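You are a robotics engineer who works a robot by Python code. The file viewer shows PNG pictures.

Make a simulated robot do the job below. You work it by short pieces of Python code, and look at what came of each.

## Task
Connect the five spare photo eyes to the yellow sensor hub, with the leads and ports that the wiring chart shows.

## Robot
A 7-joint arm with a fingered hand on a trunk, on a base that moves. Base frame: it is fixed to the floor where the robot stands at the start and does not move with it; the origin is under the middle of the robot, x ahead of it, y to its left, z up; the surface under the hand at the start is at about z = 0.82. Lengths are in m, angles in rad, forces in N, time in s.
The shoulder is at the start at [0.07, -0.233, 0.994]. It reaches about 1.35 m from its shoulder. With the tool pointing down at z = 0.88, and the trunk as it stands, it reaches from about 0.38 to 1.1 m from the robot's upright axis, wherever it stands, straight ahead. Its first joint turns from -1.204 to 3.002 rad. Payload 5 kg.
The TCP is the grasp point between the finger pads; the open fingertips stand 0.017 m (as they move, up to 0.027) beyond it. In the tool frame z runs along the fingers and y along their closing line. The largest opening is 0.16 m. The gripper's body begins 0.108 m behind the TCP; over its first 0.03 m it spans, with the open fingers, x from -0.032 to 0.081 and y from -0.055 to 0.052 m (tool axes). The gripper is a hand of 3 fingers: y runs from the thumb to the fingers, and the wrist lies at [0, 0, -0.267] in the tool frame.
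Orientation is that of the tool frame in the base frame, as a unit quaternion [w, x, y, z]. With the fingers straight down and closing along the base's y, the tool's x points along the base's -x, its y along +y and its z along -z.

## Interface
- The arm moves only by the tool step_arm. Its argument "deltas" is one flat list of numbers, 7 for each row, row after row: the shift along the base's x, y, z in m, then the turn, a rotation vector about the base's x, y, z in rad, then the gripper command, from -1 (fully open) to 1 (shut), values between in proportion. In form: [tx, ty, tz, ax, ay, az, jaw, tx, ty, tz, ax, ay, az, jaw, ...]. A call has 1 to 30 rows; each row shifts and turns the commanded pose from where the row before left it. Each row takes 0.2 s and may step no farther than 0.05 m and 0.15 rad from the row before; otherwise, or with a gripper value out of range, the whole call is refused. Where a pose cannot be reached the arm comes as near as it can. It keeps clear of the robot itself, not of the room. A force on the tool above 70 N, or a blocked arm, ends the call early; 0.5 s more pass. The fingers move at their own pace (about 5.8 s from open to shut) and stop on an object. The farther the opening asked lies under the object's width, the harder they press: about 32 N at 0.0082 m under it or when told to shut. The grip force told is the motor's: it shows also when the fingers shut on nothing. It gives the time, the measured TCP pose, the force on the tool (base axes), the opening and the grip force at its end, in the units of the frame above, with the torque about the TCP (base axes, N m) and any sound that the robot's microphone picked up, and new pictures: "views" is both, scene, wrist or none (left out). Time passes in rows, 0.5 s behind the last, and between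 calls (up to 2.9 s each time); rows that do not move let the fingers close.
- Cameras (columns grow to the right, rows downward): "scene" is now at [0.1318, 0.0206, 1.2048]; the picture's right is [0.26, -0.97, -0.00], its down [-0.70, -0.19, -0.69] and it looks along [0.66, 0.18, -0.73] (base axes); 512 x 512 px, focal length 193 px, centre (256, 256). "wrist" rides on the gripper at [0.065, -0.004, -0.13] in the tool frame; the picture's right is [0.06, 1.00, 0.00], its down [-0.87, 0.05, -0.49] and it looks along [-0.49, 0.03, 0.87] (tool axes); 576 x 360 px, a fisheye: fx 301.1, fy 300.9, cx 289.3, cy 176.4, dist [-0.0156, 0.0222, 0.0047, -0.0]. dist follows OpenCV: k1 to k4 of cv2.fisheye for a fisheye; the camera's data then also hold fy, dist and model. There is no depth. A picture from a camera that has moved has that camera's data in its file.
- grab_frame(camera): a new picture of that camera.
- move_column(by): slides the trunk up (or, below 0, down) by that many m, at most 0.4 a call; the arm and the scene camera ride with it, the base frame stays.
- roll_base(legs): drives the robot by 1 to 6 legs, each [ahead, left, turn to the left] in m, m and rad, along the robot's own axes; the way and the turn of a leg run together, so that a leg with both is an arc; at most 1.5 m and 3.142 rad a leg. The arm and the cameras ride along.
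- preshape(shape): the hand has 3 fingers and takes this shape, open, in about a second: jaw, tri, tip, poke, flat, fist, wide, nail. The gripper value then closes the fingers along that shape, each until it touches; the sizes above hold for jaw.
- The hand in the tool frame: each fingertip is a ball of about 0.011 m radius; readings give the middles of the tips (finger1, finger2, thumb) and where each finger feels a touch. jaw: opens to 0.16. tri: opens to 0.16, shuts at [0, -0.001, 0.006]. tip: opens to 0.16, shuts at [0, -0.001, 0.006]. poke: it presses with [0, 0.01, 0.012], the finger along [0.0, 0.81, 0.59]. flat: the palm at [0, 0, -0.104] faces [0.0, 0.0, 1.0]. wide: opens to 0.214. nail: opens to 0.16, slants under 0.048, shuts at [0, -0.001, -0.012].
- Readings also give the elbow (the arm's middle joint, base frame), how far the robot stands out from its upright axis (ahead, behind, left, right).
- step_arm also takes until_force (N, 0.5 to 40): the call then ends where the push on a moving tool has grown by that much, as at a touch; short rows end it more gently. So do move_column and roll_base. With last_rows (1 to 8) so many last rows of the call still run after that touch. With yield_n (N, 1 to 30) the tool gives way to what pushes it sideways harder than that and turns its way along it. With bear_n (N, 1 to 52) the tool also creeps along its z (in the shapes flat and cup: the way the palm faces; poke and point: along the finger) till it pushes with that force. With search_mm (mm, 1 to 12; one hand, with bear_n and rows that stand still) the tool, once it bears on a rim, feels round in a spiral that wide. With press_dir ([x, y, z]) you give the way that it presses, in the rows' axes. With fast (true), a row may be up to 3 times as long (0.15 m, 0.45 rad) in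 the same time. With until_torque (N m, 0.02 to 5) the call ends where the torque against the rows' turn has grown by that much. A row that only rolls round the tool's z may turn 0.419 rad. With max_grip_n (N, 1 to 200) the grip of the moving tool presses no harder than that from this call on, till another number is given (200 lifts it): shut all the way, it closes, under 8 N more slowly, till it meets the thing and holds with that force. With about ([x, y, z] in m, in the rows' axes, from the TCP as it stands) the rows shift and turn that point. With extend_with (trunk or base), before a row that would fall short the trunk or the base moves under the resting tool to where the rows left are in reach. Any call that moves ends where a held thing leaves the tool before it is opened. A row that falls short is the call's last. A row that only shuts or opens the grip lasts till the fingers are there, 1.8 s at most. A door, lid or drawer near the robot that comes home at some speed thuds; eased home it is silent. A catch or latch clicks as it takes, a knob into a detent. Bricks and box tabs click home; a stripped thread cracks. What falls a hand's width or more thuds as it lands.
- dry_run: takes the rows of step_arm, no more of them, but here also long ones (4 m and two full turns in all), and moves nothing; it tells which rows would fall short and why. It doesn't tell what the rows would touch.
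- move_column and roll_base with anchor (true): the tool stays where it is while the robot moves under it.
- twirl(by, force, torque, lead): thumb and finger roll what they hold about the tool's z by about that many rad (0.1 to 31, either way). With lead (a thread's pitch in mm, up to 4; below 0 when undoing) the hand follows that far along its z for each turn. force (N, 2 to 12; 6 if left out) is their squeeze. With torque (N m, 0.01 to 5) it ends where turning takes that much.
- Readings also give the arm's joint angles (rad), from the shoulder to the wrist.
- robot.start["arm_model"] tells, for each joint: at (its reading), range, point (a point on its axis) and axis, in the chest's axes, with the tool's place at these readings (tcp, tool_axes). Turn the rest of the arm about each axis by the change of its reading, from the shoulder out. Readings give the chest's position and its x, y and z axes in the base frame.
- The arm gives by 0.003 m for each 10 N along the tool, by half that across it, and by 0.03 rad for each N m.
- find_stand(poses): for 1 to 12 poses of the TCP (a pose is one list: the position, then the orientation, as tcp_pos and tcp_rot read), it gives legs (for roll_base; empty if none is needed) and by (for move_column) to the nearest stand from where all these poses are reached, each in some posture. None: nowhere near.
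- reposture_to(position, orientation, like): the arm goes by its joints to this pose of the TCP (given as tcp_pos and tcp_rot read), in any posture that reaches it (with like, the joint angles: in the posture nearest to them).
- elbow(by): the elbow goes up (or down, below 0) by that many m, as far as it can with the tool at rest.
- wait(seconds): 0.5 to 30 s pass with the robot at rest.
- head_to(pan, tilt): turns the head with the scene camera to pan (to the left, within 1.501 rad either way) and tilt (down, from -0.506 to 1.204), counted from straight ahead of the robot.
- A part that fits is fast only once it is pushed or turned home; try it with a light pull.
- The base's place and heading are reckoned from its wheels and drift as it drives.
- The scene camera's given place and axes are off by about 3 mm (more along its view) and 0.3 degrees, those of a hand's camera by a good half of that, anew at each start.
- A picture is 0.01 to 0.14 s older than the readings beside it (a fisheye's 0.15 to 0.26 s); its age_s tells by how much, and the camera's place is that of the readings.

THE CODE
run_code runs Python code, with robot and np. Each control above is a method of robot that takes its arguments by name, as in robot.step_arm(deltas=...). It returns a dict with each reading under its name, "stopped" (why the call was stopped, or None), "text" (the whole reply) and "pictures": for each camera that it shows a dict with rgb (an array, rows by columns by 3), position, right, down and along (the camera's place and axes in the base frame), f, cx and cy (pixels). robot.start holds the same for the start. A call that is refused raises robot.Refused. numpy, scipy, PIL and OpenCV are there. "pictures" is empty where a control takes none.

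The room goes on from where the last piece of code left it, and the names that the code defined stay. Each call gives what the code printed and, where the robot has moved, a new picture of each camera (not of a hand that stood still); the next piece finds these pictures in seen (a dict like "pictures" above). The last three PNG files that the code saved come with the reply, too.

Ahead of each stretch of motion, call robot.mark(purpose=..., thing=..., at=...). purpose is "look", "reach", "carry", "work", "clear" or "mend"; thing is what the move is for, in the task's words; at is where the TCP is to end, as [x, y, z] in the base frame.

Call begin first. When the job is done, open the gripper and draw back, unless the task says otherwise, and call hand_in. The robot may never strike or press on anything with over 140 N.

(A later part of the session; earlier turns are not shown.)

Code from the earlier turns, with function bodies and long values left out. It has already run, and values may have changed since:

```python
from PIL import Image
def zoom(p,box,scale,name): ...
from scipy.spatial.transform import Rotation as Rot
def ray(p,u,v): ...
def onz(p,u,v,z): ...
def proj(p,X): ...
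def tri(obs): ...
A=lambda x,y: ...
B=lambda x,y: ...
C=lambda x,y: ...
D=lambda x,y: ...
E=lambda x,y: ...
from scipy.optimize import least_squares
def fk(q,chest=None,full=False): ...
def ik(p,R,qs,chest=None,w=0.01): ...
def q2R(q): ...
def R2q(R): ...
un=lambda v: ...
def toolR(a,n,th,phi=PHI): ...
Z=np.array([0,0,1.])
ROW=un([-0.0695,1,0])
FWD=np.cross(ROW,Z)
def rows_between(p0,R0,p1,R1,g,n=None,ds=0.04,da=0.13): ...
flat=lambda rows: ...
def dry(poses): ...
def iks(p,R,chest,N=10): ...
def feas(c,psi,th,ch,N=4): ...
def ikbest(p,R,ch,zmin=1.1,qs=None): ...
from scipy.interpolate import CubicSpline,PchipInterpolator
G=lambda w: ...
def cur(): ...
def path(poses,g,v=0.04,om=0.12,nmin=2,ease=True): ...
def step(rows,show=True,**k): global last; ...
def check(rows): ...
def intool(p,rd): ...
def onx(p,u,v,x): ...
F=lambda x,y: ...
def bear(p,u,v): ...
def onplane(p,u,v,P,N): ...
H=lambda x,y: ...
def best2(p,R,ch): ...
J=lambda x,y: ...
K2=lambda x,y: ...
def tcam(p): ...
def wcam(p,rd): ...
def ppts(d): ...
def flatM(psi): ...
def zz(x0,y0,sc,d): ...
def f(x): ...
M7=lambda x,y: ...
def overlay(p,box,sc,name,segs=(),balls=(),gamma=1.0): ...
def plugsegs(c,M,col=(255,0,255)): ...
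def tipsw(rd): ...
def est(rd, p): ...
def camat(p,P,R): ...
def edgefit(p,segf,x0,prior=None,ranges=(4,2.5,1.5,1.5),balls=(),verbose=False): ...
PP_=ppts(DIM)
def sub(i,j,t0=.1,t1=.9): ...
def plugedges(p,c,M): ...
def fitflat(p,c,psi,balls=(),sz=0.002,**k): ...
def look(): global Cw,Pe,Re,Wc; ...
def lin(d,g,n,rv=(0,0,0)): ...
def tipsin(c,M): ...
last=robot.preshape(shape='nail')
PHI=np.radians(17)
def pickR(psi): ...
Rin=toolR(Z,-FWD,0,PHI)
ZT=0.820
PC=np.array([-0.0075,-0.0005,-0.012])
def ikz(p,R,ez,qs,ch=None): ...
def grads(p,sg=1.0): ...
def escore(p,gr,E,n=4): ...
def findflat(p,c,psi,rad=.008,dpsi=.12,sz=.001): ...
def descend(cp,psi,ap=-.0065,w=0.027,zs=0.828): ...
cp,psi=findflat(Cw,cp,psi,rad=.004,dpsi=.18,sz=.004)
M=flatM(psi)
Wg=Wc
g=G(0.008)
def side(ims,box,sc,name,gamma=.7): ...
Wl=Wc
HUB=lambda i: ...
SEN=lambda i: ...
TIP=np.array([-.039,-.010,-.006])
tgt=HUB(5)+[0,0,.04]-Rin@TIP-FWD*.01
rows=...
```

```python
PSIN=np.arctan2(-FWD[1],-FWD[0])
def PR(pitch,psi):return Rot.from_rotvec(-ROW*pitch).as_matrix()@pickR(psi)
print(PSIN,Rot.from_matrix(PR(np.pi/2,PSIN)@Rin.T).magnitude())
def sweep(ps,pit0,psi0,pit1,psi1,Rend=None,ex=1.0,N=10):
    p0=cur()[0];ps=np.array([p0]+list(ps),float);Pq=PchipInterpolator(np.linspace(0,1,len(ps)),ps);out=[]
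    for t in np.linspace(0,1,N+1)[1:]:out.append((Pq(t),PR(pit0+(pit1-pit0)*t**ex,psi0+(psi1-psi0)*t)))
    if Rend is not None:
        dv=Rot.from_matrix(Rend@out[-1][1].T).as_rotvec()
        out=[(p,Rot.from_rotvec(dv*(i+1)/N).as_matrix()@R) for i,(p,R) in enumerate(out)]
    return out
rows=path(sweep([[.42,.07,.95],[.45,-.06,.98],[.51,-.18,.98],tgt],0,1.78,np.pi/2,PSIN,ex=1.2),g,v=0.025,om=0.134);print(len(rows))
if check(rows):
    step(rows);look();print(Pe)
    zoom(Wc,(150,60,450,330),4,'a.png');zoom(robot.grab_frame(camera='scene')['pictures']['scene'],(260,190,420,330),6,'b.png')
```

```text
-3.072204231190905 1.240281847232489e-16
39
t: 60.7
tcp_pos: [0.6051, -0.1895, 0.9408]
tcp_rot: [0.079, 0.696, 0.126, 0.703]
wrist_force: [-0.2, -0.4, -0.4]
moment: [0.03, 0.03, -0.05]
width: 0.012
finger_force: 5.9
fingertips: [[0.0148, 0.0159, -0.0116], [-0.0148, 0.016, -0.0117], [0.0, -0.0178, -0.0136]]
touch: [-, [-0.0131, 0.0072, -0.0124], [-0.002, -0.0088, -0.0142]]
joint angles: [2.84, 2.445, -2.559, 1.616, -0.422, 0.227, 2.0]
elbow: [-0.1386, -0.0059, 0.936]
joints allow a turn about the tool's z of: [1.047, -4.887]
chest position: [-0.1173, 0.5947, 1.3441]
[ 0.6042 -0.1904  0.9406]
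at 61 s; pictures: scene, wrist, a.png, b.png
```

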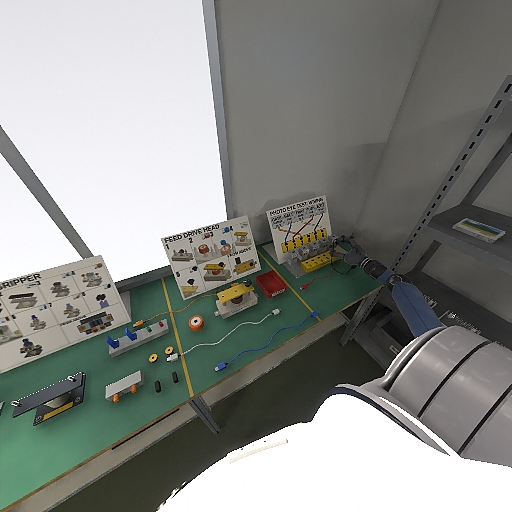

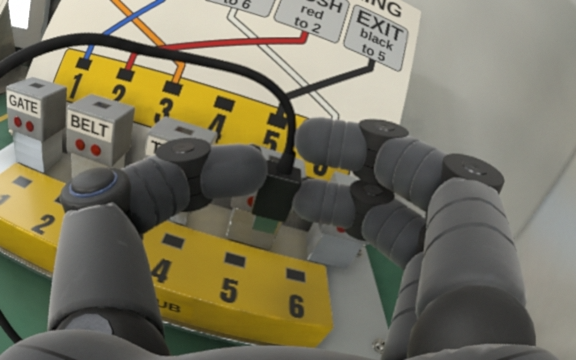

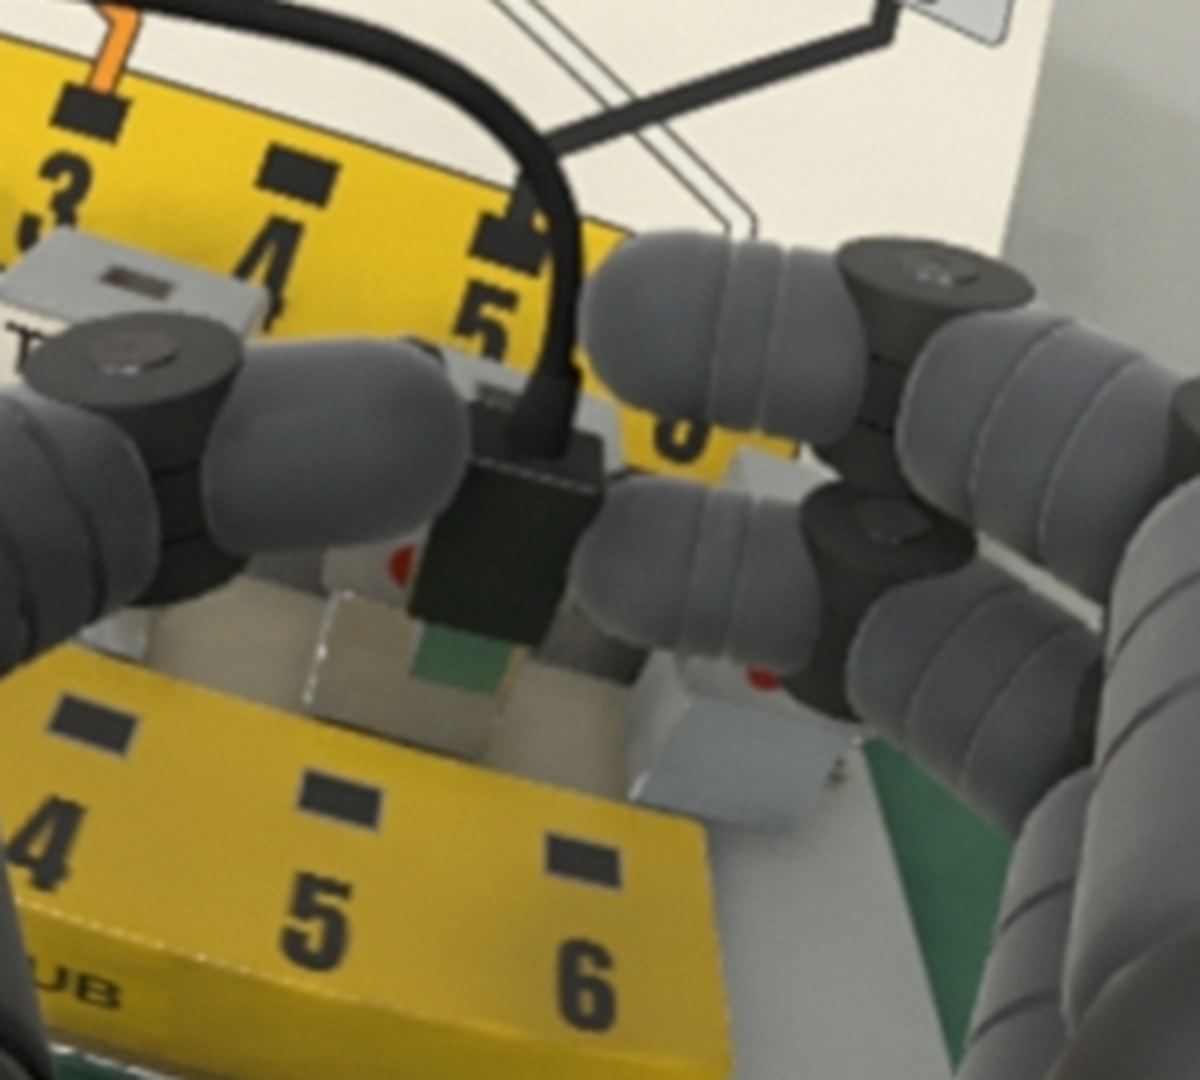

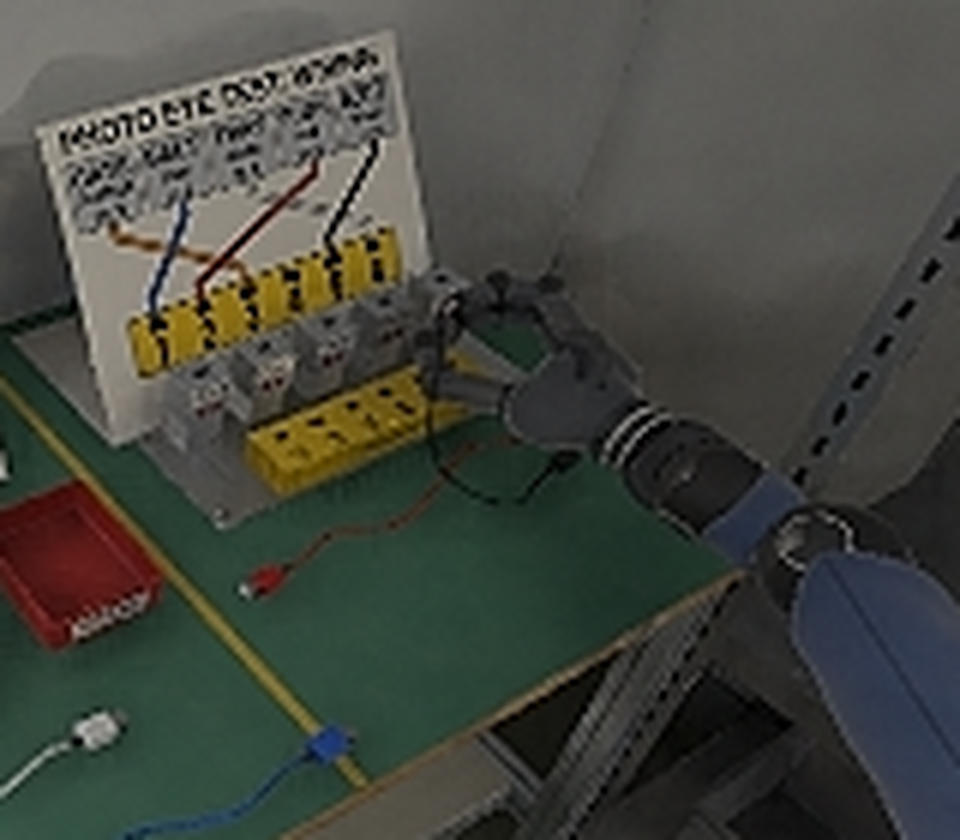

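```python
W9=Wc;C9=Cw;P9,R9=Pe,Re
def rect(c,hw,hd,row=None):
    row=ROW if row is None else row;fw=np.cross(row,Z)
    q=[c+row*hw*i+fw*hd*j for i,j in((1,1),(-1,1),(-1,-1),(1,-1))];return [(q[i],q[(i+1)%4]) for i in range(4)]
def shrink(E,t=.12):return [(A_+(B_-A_)*t,B_-(B_-A_)*t) for A_,B_ in E]
Hh=lambda x,y:(Cw,150+x/4-.5,60+y/4-.5)
pp=[onz(*Hh(*q),.860) for q in[(93,723),(340,799),(583,860)]];print(np.array(pp),np.linalg.norm(np.diff(pp,axis=0),axis=1))
def hubsegs(x,ids=(4,5,6)):
    row=np.array([-np.sin(x[3]),np.cos(x[3]),0]);E=[]
    for i in ids:E+=shrink(rect(x[:3]-row*.042*(i-5),x[4],x[5],row))
    return E
xh=edgefit(Cw,hubsegs,np.r_[pp[1],.0695,.0067,.0045],verbose=True,ranges=(2,1.5,1.5));print(xh)
def fithand(p,c,M,sa=.05,sp=.002,ranges=(2,1.5,1.5)):
    T_=tcam(p);E=plugedges(T_,c,M)
    sg=lambda x:x[:3]+E@(M@Rot.from_rotvec(x[3:]).as_matrix()).T
    x=edgefit(T_,sg,np.r_[c,0,0,0],prior=lambda x:np.r_[(x[:3]-c)/sp,x[3:]/sa],balls=[(np.array(t),.0118) for t in last['fingertips']],verbose=True,ranges=ranges)
    return x[:3],M@Rot.from_rotvec(x[3:]).as_matrix()
def handM(phi,piv=0,roll=0):
    a=np.array([-np.cos(phi),-np.sin(phi),0]);n=-Z;M=np.stack([a,np.cross(a,n),n],1)
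    return Rot.from_rotvec(M[:,1]*piv).as_matrix()@Rot.from_rotvec(a*roll).as_matrix()@M
zoom(np.uint8((Wc['rgb']/255.)**.6*255),(210,140,320,290),8,'a.png')
```

```text
[[ 0.6061 -0.1432  0.86  ]
 [ 0.609  -0.1849  0.86  ]
 [ 0.6123 -0.2266  0.86  ]] [0.0418 0.0419]
n 20 rms 0.04
[ 0.6098 -0.185   0.8592  0.0746  0.0065  0.0045]
at 61 s; pictures: a.png
```

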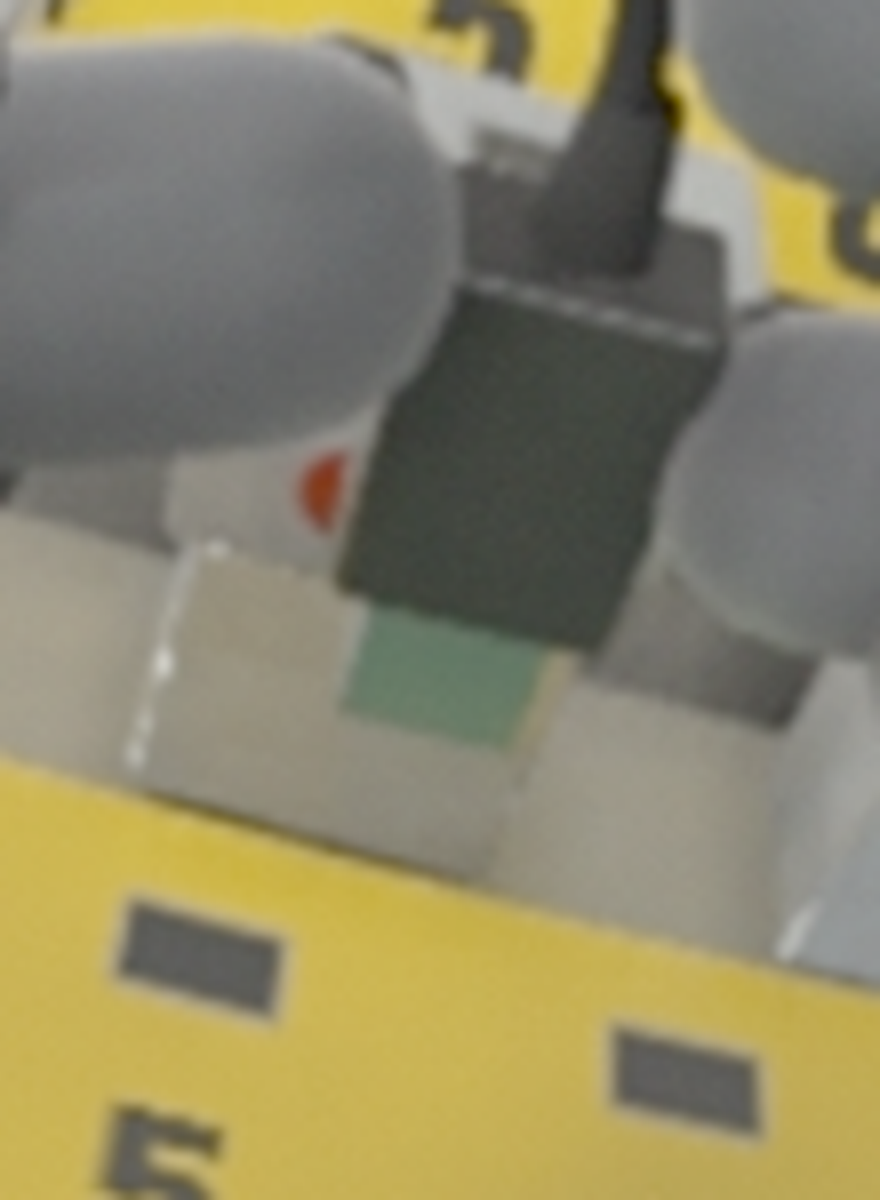

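```python
ROW=np.array([-np.sin(.073),np.cos(.073),0]);FWD=np.cross(ROW,Z);PSIN=np.arctan2(-FWD[1],-FWD[0]);Rin=toolR(Z,-FWD,0,PHI)
def desc(c,M):
    print('c',c,'tip',c+M[:,0]*.0249,'yaw %.1f pivot %.1f roll %.1f'%(np.degrees(np.arctan2(-M[1,0],-M[0,0])),np.degrees(np.arcsin(M[2,0])),np.degrees(np.arcsin(M[2,1]))))
    print('  tips in plug',np.array([M.T@(np.array(t)-c) for t in last['fingertips']]).ravel(),'touch',[M.T@(np.array(t)-c) for t in (last.get('touch') or []) if t is not None])
def fitpts(p,d,c0,M0,sp=.002,sa=.1):
    def f(x):
        M=M0@Rot.from_rotvec(x[3:]).as_matrix()
        return np.r_[np.ravel([proj(p,x[:3]+M@PP_[k])[0]-uv for k,uv in d.items()])/.4,(x[:3]-c0)/sp,x[3:]/sa]
    o=least_squares(f,np.r_[c0,0,0,0],x_scale='jac');print('res',(o.fun[:-6]*.4).round(1));return o.x[:3],M0@Rot.from_rotvec(o.x[3:]).as_matrix()
d9=zz(210,140,8,dict(Flt=(333,592),Frt=(597,657),Brt=(728,345),Brb=(727,232),Tlt=(340,710),Trt=(508,750)))
c0=np.array([-.015,-.003,-.0065])
ch_,Mh=fitpts(tcam(W9),d9,c0,handM(PHI),sp=.01);desc(ch_,Mh)
for p in(Wg,Wl,W9):
    for sp in(.01,):
        c_,M_=fithand(p,ch_,Mh,sp=sp,sa=.1,ranges=(3,2,1.5,1.5));desc(c_,M_)
overlay(tcam(W9),(235,150,320,245),10,'a.png',plugsegs(c_,M_),gamma=.6)
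print(dry([(Pe-[0,0,.055]+FWD*.012,Re)]))
```

```text
res [ 2.7 -0.8  2.  -2.2  0.   1.  -1.1  0.3 -2.7  0.7 -0.7  1.1]
c [-0.0202 -0.003   0.0032] tip [-0.0275 -0.0101 -0.0195] yaw 44.6 pivot -65.8 roll -18.6
  tips in plug [-0.0022  0.0246 -0.0345  0.0065  0.023  -0.0063  0.0137 -0.0075 -0.0259] touch [array([ 0.0092,  0.015 , -0.0094]), array([ 0.0122,  0.0011, -0.0228])]
n 14 rms 0.14
c [-0.0176 -0.0028 -0.0008] tip [-0.0258 -0.0091 -0.0235] yaw 37.6 pivot -65.3 roll -14.6
  tips in plug [-0.0057  0.0191 -0.0334  0.0042  0.0208 -0.0056  0.0096 -0.0122 -0.0213] touch [array([ 0.0065,  0.0123, -0.0077]), array([ 0.0085, -0.0033, -0.0193])]
n 16 rms 0.22
c [-0.0167 -0.0025 -0.0012] tip [-0.0236 -0.0084 -0.0244] yaw 40.8 pivot -68.7 roll -12.8
  tips in plug [-0.0033  0.0175 -0.0335  0.0049  0.0201 -0.0052  0.0106 -0.0135 -0.0193] touch [array([ 0.0072,  0.0116, -0.0069]), array([ 0.0096, -0.0045, -0.0177])]
n 16 rms 0.19
c [-0.0176 -0.0019 -0.0001] tip [-0.0242 -0.0081 -0.0232] yaw 43.4 pivot -68.5 roll -13.9
  tips in plug [-0.0023  0.0177 -0.0343  0.0056  0.0199 -0.0059  0.0119 -0.0134 -0.0206] touch [array([ 0.008 ,  0.0114, -0.0077]), array([ 0.0108, -0.0044, -0.0188])]
every row is in reach
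fingertips at the last pose, as now bent (base frame): [[0.603, -0.201, 0.904], [0.604, -0.21, 0.876], [0.599, -0.174, 0.88]]
at 61 s; pictures: scene, wrist, a.png
```

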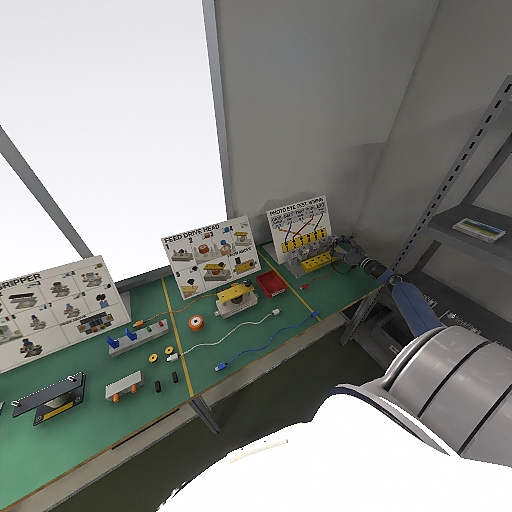

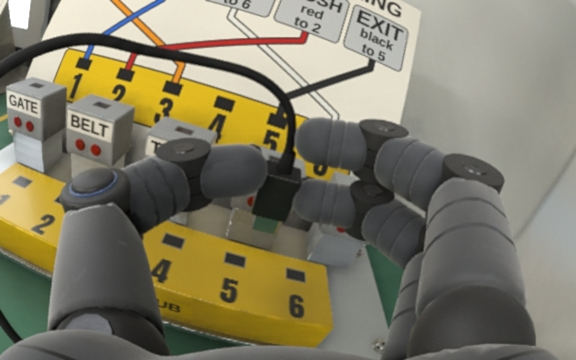

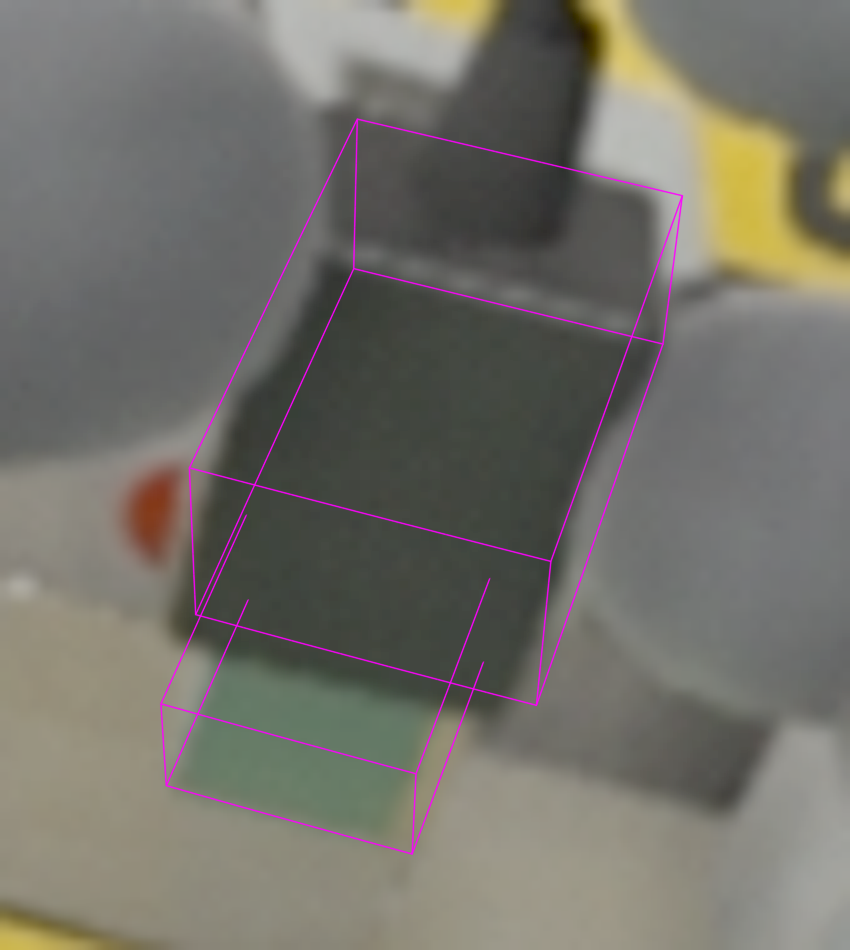

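```python
d9=zz(210,140,8,dict(Frt=(333,592),Flt=(597,657),Blt=(728,345),Blb=(727,232),Trt=(340,710),Tlt=(508,750)))
ch_,Mh=fitpts(tcam(W9),d9,c0,handM(PHI),sp=.01);desc(ch_,Mh)
for p in(Wg,Wl,W9):
    for sp in(.01,):
        c_,M_=fithand(p,ch_,Mh,sp=sp,sa=.1,ranges=(3,2,1.5,1.5));desc(c_,M_)
overlay(tcam(W9),(235,150,320,245),10,'a.png',plugsegs(c_,M_),gamma=.6)
```

```text
res [-0.4  0.1  0.5  0.2  0.1 -0.4 -0.2  0.7 -0.4 -0.3  0.4 -0.2]
c [-0.0162 -0.0036 -0.0043] tip [-0.0403 -0.0095 -0.0026] yaw 13.7 pivot 3.9 roll -0.6
  tips in plug [-0.0352 -0.0116  0.005  -0.0065 -0.0187  0.0072 -0.013   0.0177  0.0082] touch [array([-0.0061, -0.0097,  0.0078]), array([-0.0132,  0.0085,  0.0089])]
n 14 rms 0.15
c [-0.0175 -0.0045 -0.0034] tip [-0.0419 -0.0094 -0.0024] yaw 11.4 pivot 2.5 roll 1.8
  tips in plug [-0.036  -0.0138  0.0062 -0.0071 -0.0198  0.0074 -0.015   0.0162  0.01  ] touch [array([-0.007 , -0.0108,  0.0083]), array([-0.0148,  0.007 ,  0.0103])]
n 17 rms 0.14
c [-0.0134 -0.0035 -0.0086] tip [-0.0374 -0.0087 -0.0048] yaw 12.2 pivot 8.9 roll 1.9
  tips in plug [-0.0317 -0.013  -0.0024 -0.0032 -0.0195  0.002  -0.0107  0.0167  0.0039] touch [array([-0.0031, -0.0105,  0.003 ]), array([-0.0108,  0.0074,  0.0042])]
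n 20 rms 0.15
c [-0.0148 -0.0036 -0.0063] tip [-0.0391 -0.0092 -0.0046] yaw 12.9 pivot 3.9 roll 0.8
  tips in plug [-0.0335 -0.0125  0.0029 -0.0048 -0.0192  0.0048 -0.0118  0.017   0.0068] touch [array([-0.0045, -0.0103,  0.0057]), array([-0.0119,  0.0078,  0.0072])]
at 61 s; pictures: a.png
```

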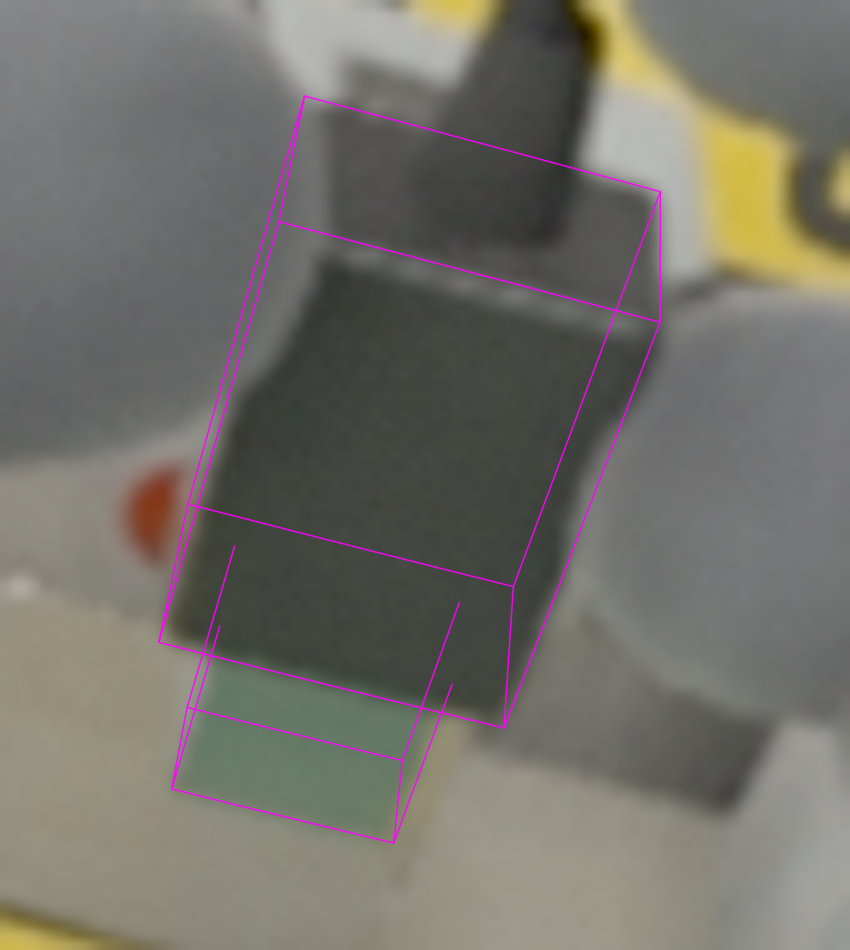

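```python
ch_,Mh=c_,M_
MW=np.stack([-Z,np.cross(-Z,-FWD),-FWD],1)
def tipw():return Pe+Re@(ch_+Mh[:,0]*.0249)
def goto_tip(port,h,g,v=.01,Mw=None):
    R=(MW if Mw is None else Mw)@Mh.T;t=np.array(port)+[0,0,h]-R@(ch_+Mh[:,0]*.0249)
    P0,R0=cur()
    rows=path([(P0+t-Pe,R@Re.T@R0)],g,v=v,om=.06);step(rows,show=False);print(last['stopped'],last['wrist_force']);look()
def fithub(x0,ids):
    return edgefit(Cw,lambda x:hubsegs(np.r_[x,.0065,.0045],ids),x0[:4],verbose=True,ranges=(4,2,1.5),prior=lambda x:[(x[2]-x0[2])/.004,(x[3]-.073)/.004],balls=[(Pe+Re@np.array(t),.0125) for t in last['fingertips']]+[(tipw()+[0,0,.006],.009)])
goto_tip(xh[:3],.004,g)
xh2=fithub(xh,(4,5,6));print(xh2)
c_,M_=fithand(Wc,ch_,Mh,sp=.01,sa=.1);desc(c_,M_)
d=tipw()-xh2[:3];print('tip-port fwd,row,up',d@FWD,d@ROW,d[2])
overlay(Cw,(170,140,370,290),6,'a.png',plugsegs(Pe+Re@ch_,Re@Mh)[12:]+[(A_,B_,(255,0,0)) for A_,B_ in hubsegs(np.r_[xh2,.0065,.0045])],gamma=.6)
```

```text
None [-0.6, -0.2, -0.2]
n 18 rms 0.1
[ 0.609  -0.185   0.8574  0.0726]
n 20 rms 0.21
c [-0.0146 -0.0036 -0.0066] tip [-0.0389 -0.0089 -0.0049] yaw 12.3 pivot 4.0 roll 2.4
  tips in plug [-0.0332 -0.0129  0.0021 -0.0043 -0.0194  0.004  -0.0118  0.0167  0.0069] touch [array([-0.0037, -0.01  ,  0.0041]), array([-0.012,  0.007,  0.006])]
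tip-port fwd,row,up -0.0007686722466321775 0.00032310923574880196 0.005488024100925748
at 62 s; pictures: scene, wrist, a.png
```

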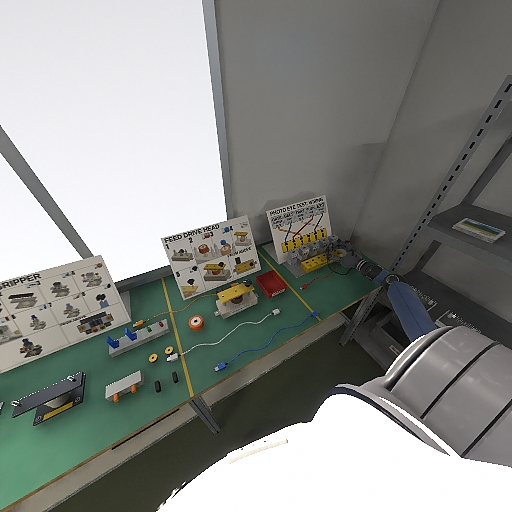

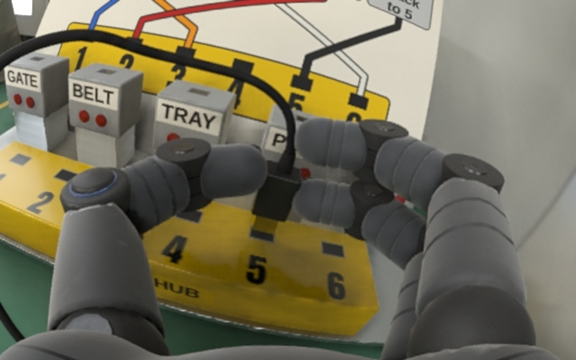

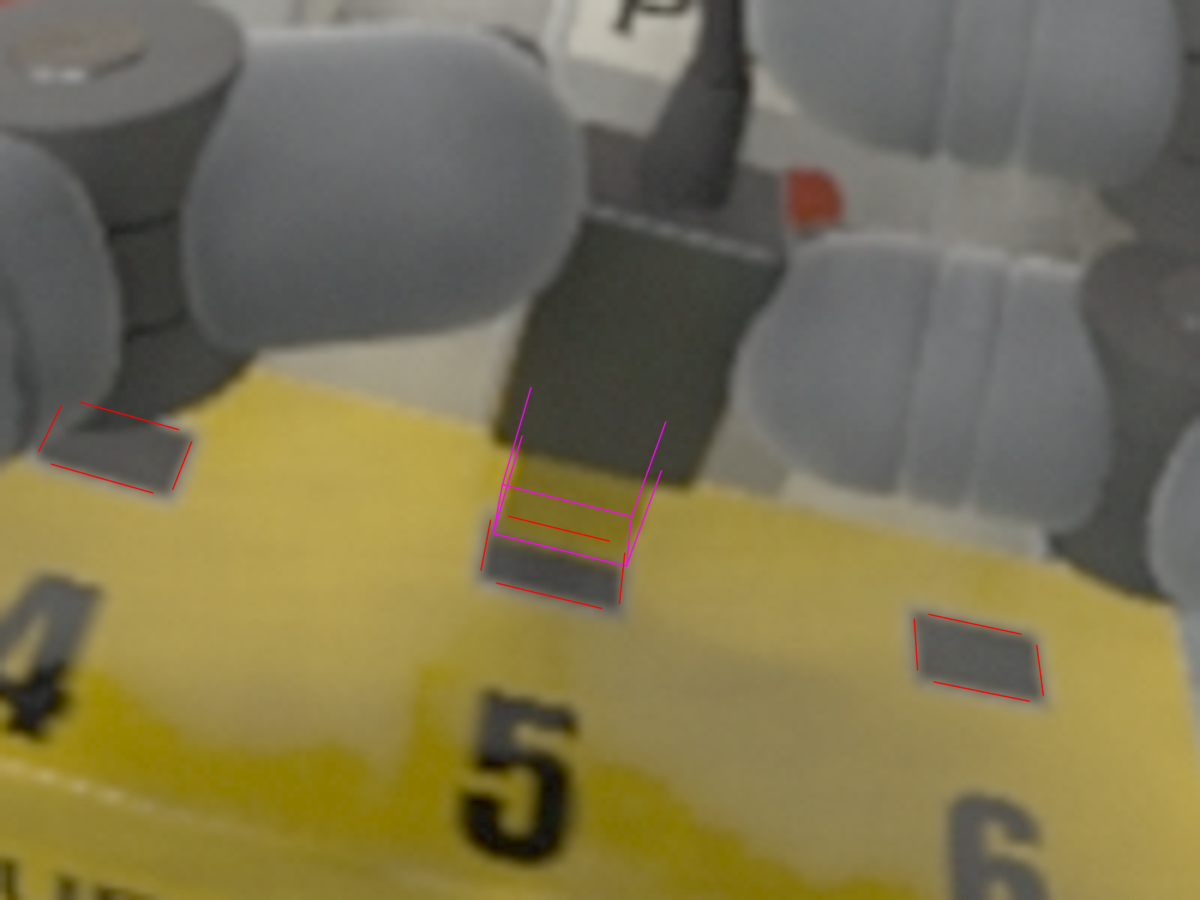

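```python
robot.mark(purpose='work',thing='black plug into hub port 5',at=list(Pe-[0,0,.0175]))
Pa=Pe.copy();Wa=Wc
step(lin(FWD*.0005-ROW*.0001-Z*.001,g,1)+lin([0,0,-.0168],g,21),until_force=2.5)
look();xh3=fithub(xh2,(4,6));d=tipw()-xh3[:3];print('tip-port fwd,row,up',d@FWD,d@ROW,d[2],'moved',Pe-Pa)
side([Wa,Wc],(215,140,320,270),6,'a.png',.6)
```

```text
t: 65.5
tcp_pos: [0.6165, -0.1836, 0.8925]
tcp_rot: [0.047, 0.723, 0.113, 0.68]
wrist_force: [0.8, -0.2, 1.3]
moment: [-0.01, 0.0, -0.01]
width: 0.0117
finger_force: 6.1
fingertips: [[0.0143, 0.0142, -0.0131], [-0.0148, 0.016, -0.0117], [0.0002, -0.019, -0.0137]]
touch: [-, [-0.0132, 0.007, -0.0119], [-0.0017, -0.0092, -0.014]]
joint angles: [2.913, 2.485, -2.557, 1.548, -0.55, 0.192, 1.976]
elbow: [-0.1082, 0.0106, 0.9194]
joints allow a turn about the tool's z of: [1.047, -4.887]
chest position: [-0.1171, 0.595, 1.3443]
stopped in row 13: the force on the tool changed by as much as was asked; the commanded pose now lies on the row's line, as far along as the tool got
n 9 rms 0.19
tip-port fwd,row,up -0.002224961076750204 0.0010239606068772568 -0.0025305996599920277 moved [ 0.0016  0.     -0.0094]
at 65 s; pictures: scene, wrist, a.png
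```

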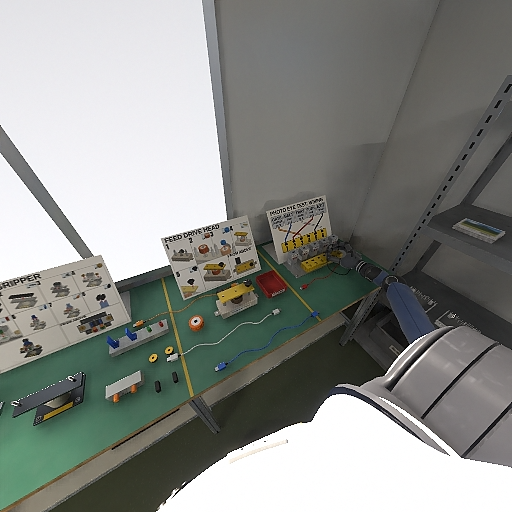

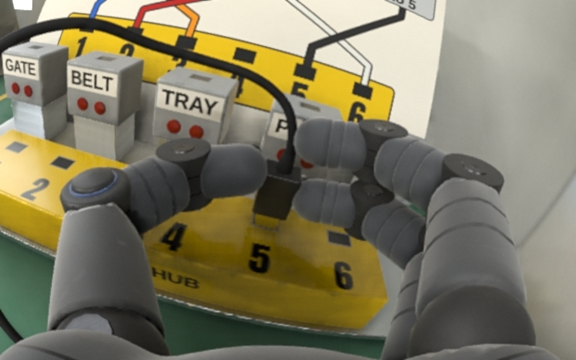

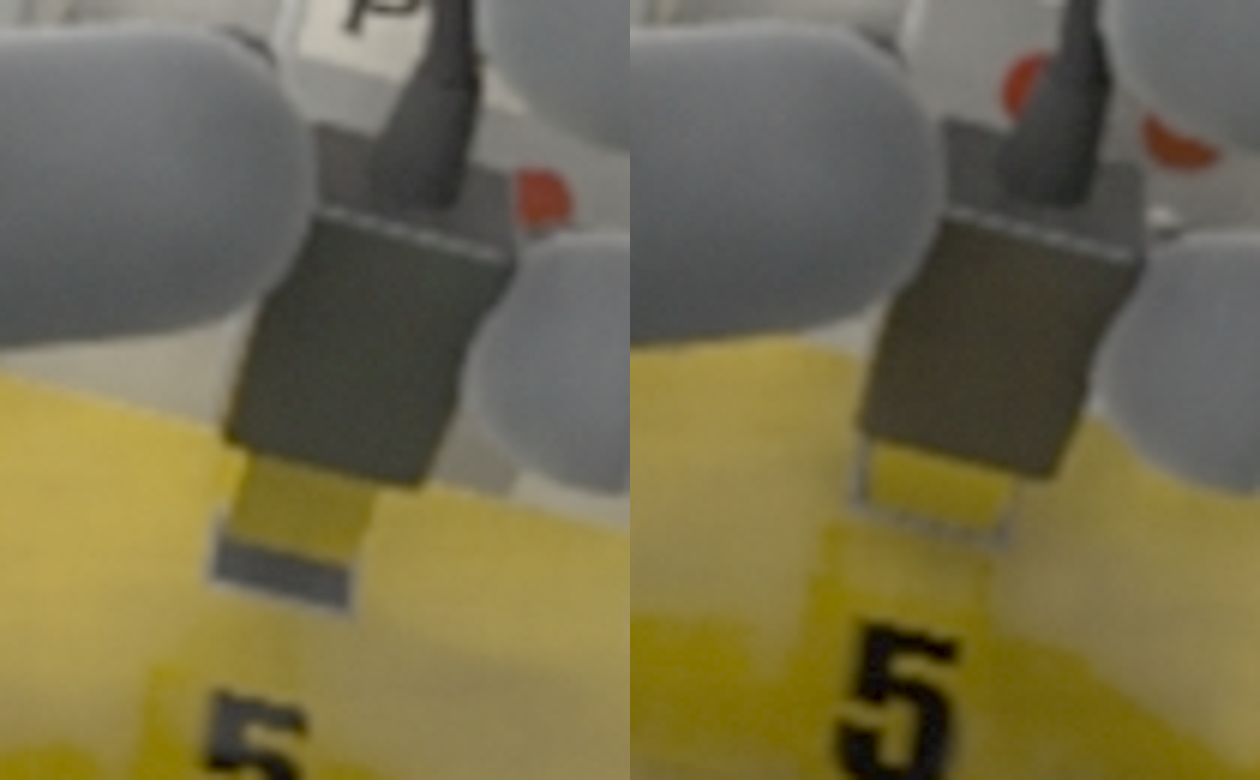

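```python
c_,M_=fithand(Wc,ch_,Mh,sp=.001,sa=.1);desc(c_,M_)
Wb=Wc;Pb=Pe.copy()
step(lin(FWD*.0018-Z*.001,g,2)+lin([0,0,-.011],g,14),until_force=6)
look();xh3=fithub(xh2,(2,6));d=tipw()-xh3[:3];print('tip-port fwd,row,up',d@FWD,d@ROW,d[2],'moved',Pe-Pa)
side([Wb,Wc],(215,140,320,270),6,'a.png',.6)
```

```text
n 19 rms 0.14
c [-0.0146 -0.0034 -0.0056] tip [-0.0388 -0.0081 -0.0025] yaw 10.8 pivot 7.3 roll 3.8
  tips in plug [-0.0323 -0.0121  0.0026 -0.0041 -0.0195  0.0043 -0.0125  0.0176  0.0077] touch [array([-0.0041, -0.0104,  0.0051]), array([-0.0125,  0.0076,  0.0074])]
t: 69.5
tcp_pos: [0.6193, -0.1842, 0.886]
tcp_rot: [0.047, 0.723, 0.114, 0.679]
wrist_force: [0.4, 0.3, 0.4]
moment: [-0.01, 0.05, 0.0]
width: 0.0116
finger_force: 6.4
fingertips: [[0.0143, 0.0142, -0.0131], [-0.0148, 0.016, -0.0117], [-0.0002, -0.0175, -0.0131]]
touch: [-, [-0.0135, 0.0073, -0.0115], [-0.0017, -0.0091, -0.0129]]
joint angles: [2.925, 2.494, -2.56, 1.532, -0.559, 0.194, 1.958]
elbow: [-0.1053, 0.0128, 0.914]
joints allow a turn about the tool's z of: [1.047, -4.887]
chest position: [-0.1171, 0.5952, 1.3441]
stopped in row 16: the force on the tool changed by as much as was asked; the commanded pose now lies on the row's line, as far along as the tool got
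n 11 rms 0.06
tip-port fwd,row,up 0.002577179950708324 0.00030002268134593843 -0.0123771797309431 moved [ 0.0039 -0.0005 -0.0159]
at 69 s; pictures: scene, wrist, a.png
```

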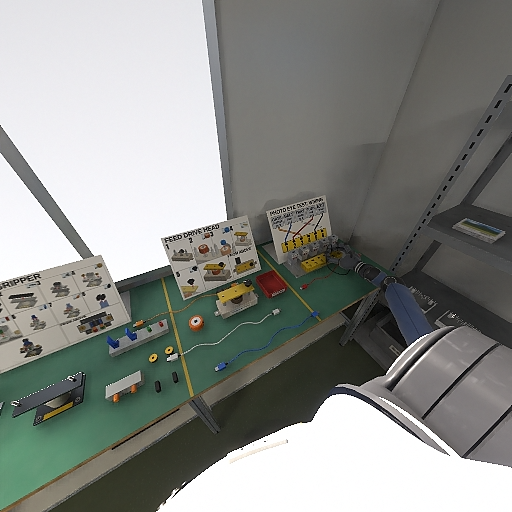

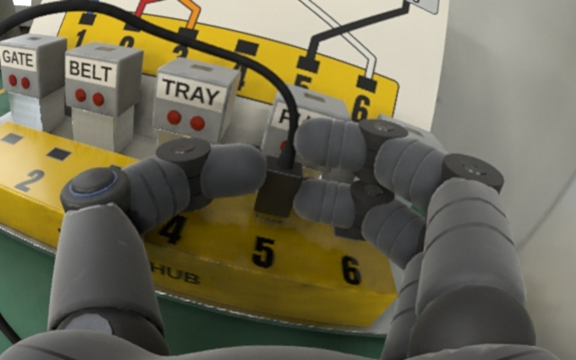

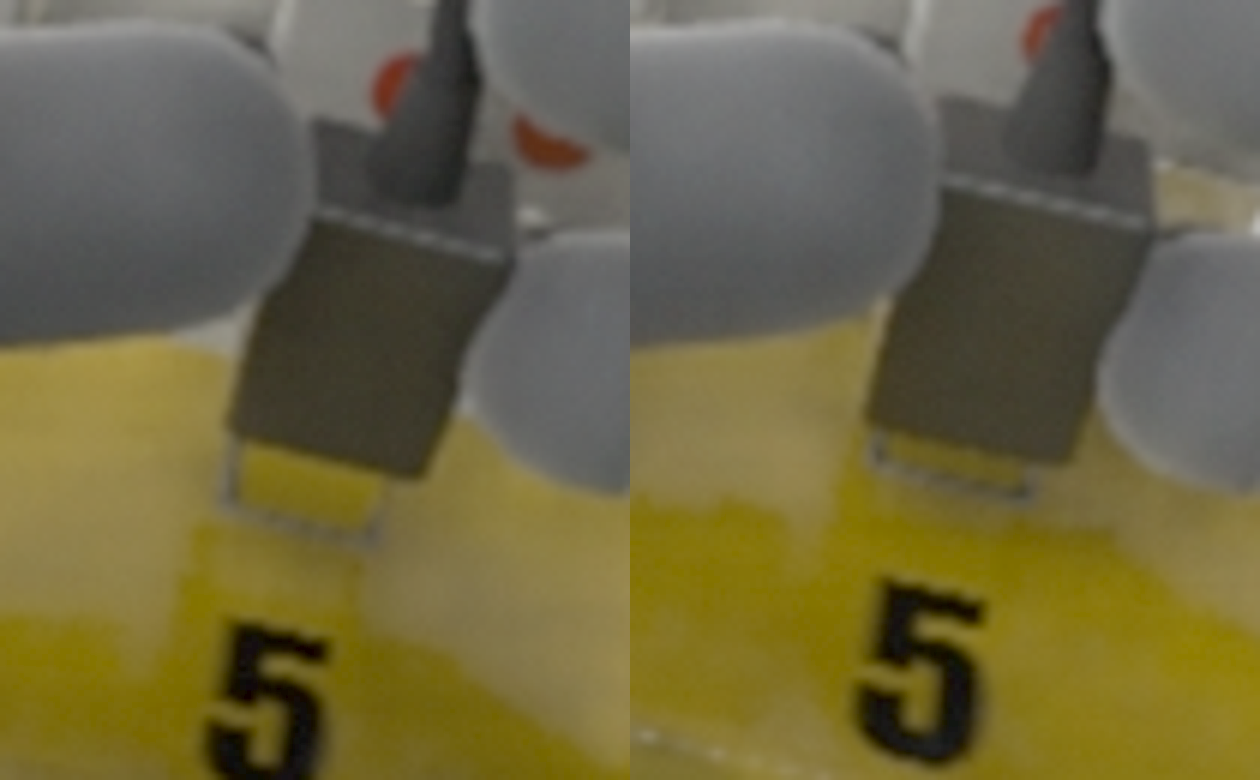

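```python
Wb=Wc;Pb=Pe.copy();g=G(0.004)
step(lin([0,0,0],g,3),max_grip_n=18)
step(lin([0,0,-.010],g,10),until_force=14)
look();print('moved',Pe-Pb)
side([Wb,Wc],(215,140,320,270),6,'a.png',.6)
```

```text
t: 70.3
tcp_pos: [0.6192, -0.1843, 0.886]
tcp_rot: [0.048, 0.723, 0.113, 0.679]
wrist_force: [0.7, 1.0, 1.9]
mean force: [-0.11, 0.65, 1.19]
moment: [0.08, 0.04, -0.02]
width: 0.0092
finger_force: 12.3
fingertips: [[0.0149, 0.0131, -0.0126], [-0.0159, 0.0146, -0.0121], [-0.0001, -0.0177, -0.0132]]
touch: [[0.01, 0.0061, -0.0106], [-0.013, 0.0066, -0.0115], [-0.0017, -0.0088, -0.0125]]
joint angles: [2.925, 2.494, -2.56, 1.532, -0.559, 0.194, 1.958]
elbow: [-0.1053, 0.0128, 0.914]
joints allow a turn about the tool's z of: [1.047, -4.887]
chest position: [-0.1181, 0.5962, 1.3448]
t: 72.7
tcp_pos: [0.6196, -0.1834, 0.881]
tcp_rot: [0.047, 0.724, 0.112, 0.679]
wrist_force: [0.6, 1.6, -1.6]
moment: [-0.01, -0.06, 0.01]
width: 0.0087
finger_force: 17.8
fingertips: [[0.0149, 0.0131, -0.0126], [-0.0159, 0.0146, -0.0121], [0.0008, -0.0173, -0.0138]]
touch: [[0.0101, 0.0061, -0.0111], [-0.0128, 0.0075, -0.011], [-0.002, -0.0092, -0.0123]]
joint angles: [2.932, 2.505, -2.553, 1.527, -0.571, 0.192, 1.946]
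elbow: [-0.105, 0.019, 0.9108]
joints allow a turn about the tool's z of: [1.047, -4.887]
chest position: [-0.1176, 0.5958, 1.3451]
heard: snap
stopped in row 9: the force on the tool changed by as much as was asked; the commanded pose now lies on the row's line, as far along as the tool got
moved [ 0.0005  0.001  -0.0057]
at 73 s; pictures: scene, wrist, a.png
```

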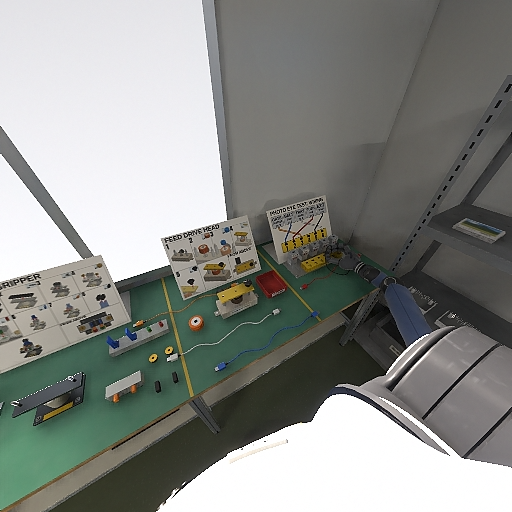

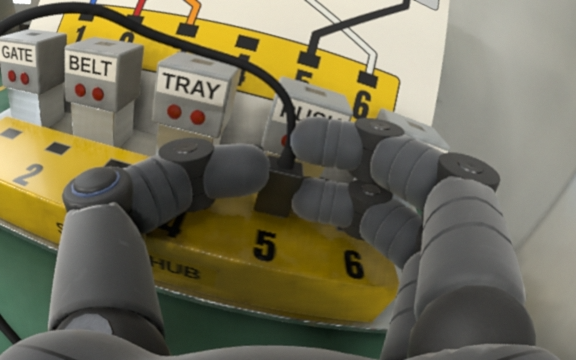

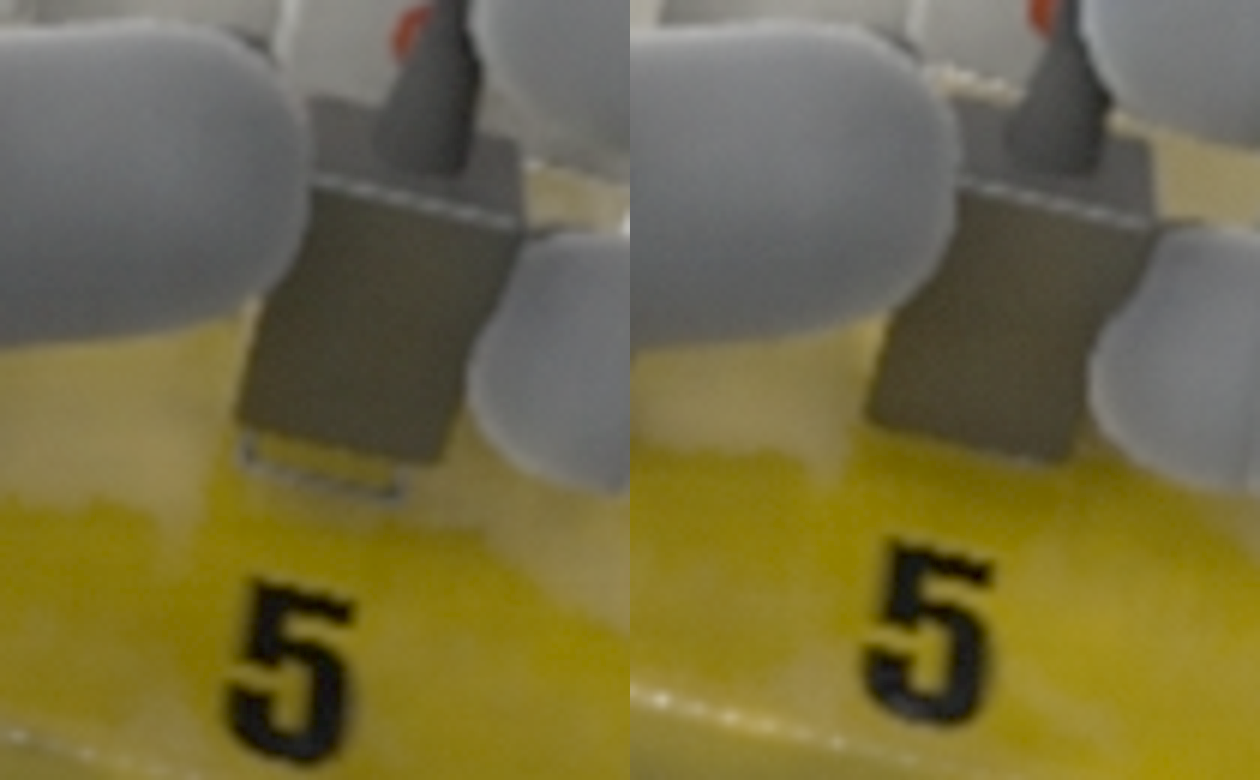

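```python
Wb=Wc;Pb=Pe.copy()
step(lin([0,0,.003],g,6),until_force=3)
look();print('moved',Pe-Pb)
side([Wb,Wc],(215,140,320,270),5,'a.png',.6)
```

```text
t: 73.8
tcp_pos: [0.6193, -0.1831, 0.8812]
tcp_rot: [0.047, 0.722, 0.114, 0.681]
wrist_force: [0.7, 0.1, -2.0]
moment: [0.02, -0.03, -0.02]
width: 0.0086
finger_force: 17.7
fingertips: [[0.0149, 0.0131, -0.0126], [-0.0147, 0.0159, -0.0104], [0.0007, -0.0173, -0.0134]]
touch: [[0.0108, 0.0059, -0.0108], [-0.0136, 0.0065, -0.011], [-0.0013, -0.0092, -0.0128]]
joint angles: [2.932, 2.505, -2.553, 1.525, -0.569, 0.197, 1.943]
elbow: [-0.105, 0.019, 0.9108]
joints allow a turn about the tool's z of: [1.047, -4.887]
chest position: [-0.118, 0.595, 1.3448]
stopped in row 3: the force on the tool changed by as much as was asked; the commanded pose now lies on the row's line, as far along as the tool got
moved [-0.0013  0.0001  0.0011]
at 74 s; pictures: scene, wrist, a.png
```

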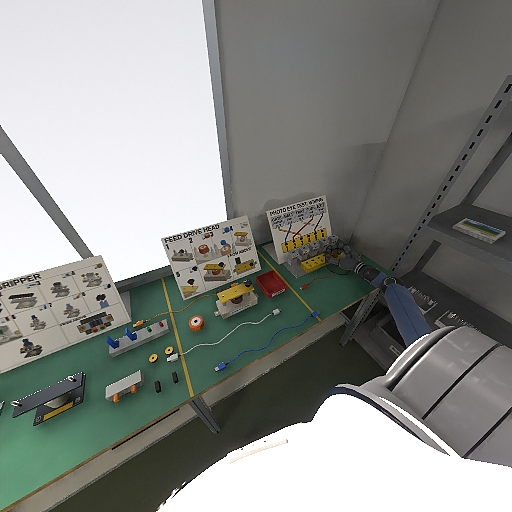

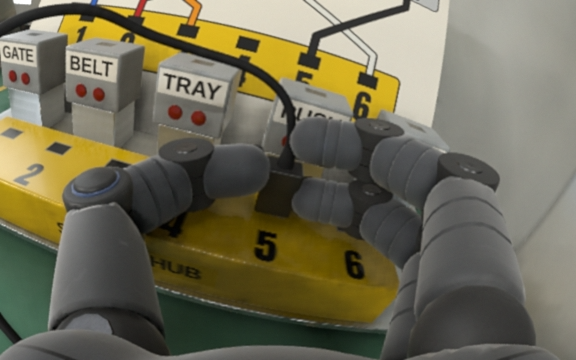

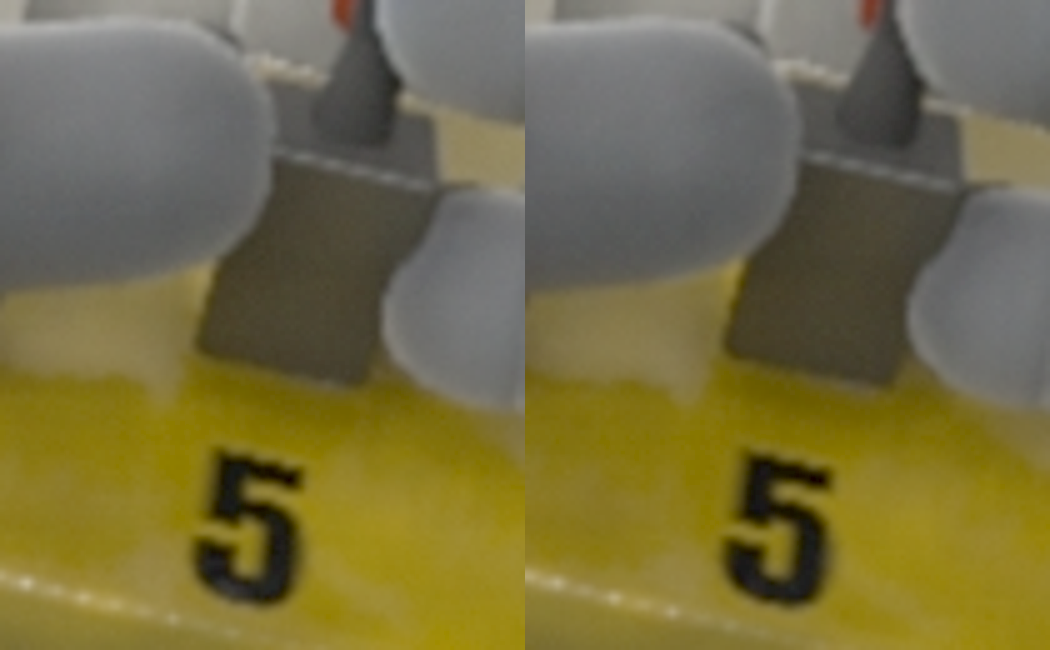

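```python
Whome=Wc
def scene():return robot.grab_frame(camera='scene')['pictures']['scene']
c=onz(scene(),353.9,266.3,.827);print(c,onz(scene(),303.8,286.2,.827))
def release(w=0.027,back=.035,up=.006):
    z=cur()[1][:,2]
    step(lin([0,0,0],G(w),2)+lin(-z*back*.25+Z*up*.5,G(w),2)+lin(-z*back*.75+Z*up*.5,G(w),2),show=False);print(last['stopped'],last['width'])
robot.mark(purpose='clear',thing='black plug in hub port 5',at=list(Pe-FWD*.035))
release()
look();Wrel=Wc
c=np.array([.493,-.260,.827]);psi=-1.32
def hoverpose(c,psi,h=.055):
    R=pickR(psi);t=np.array(c)-flatM(psi)[:,0]*.006-R@PC;t[2]=ZT+h;return t,R
tgt,R=hoverpose(c,psi)
robot.mark(purpose='reach',thing='other plug of the black lead',at=[tgt[0],tgt[1],.82])
rows=path(sweep([[.535,-.215,.915],[.50,-.245,.915],tgt],np.pi/2-.07,PSIN,0,psi),G(.027),v=0.025,om=0.134);print(len(rows))
if check(rows):
    step(rows);look();print(Pe)
zoom(Wrel,(0,0,576,360),2,'a.png')
```

```text
[ 0.4841 -0.261   0.827 ] [0.4849 0.0745 0.827 ]
None 0.0268
19
t: 80.3
tcp_pos: [0.4885, -0.2488, 0.8762]
tcp_rot: [-0.001, 0.49, 0.872, 0.003]
wrist_force: [-0.2, 0.4, -0.3]
moment: [-0.01, 0.02, 0.0]
width: 0.0268
finger_force: 0.1
fingertips: [[0.0153, 0.0248, -0.0119], [-0.0158, 0.0248, -0.0124], [0.0, -0.0259, -0.0131]]
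joint angles: [1.941, 1.401, -2.269, 1.389, -1.248, 0.119, 1.021]
elbow: [0.0817, -0.1781, 1.3727]
joints allow a turn about the tool's z of: [1.92, -4.014]
chest position: [-0.1161, 0.5944, 1.3478]
[ 0.4888 -0.2489  0.875 ]
at 80 s; pictures: scene, wrist, a.png
```

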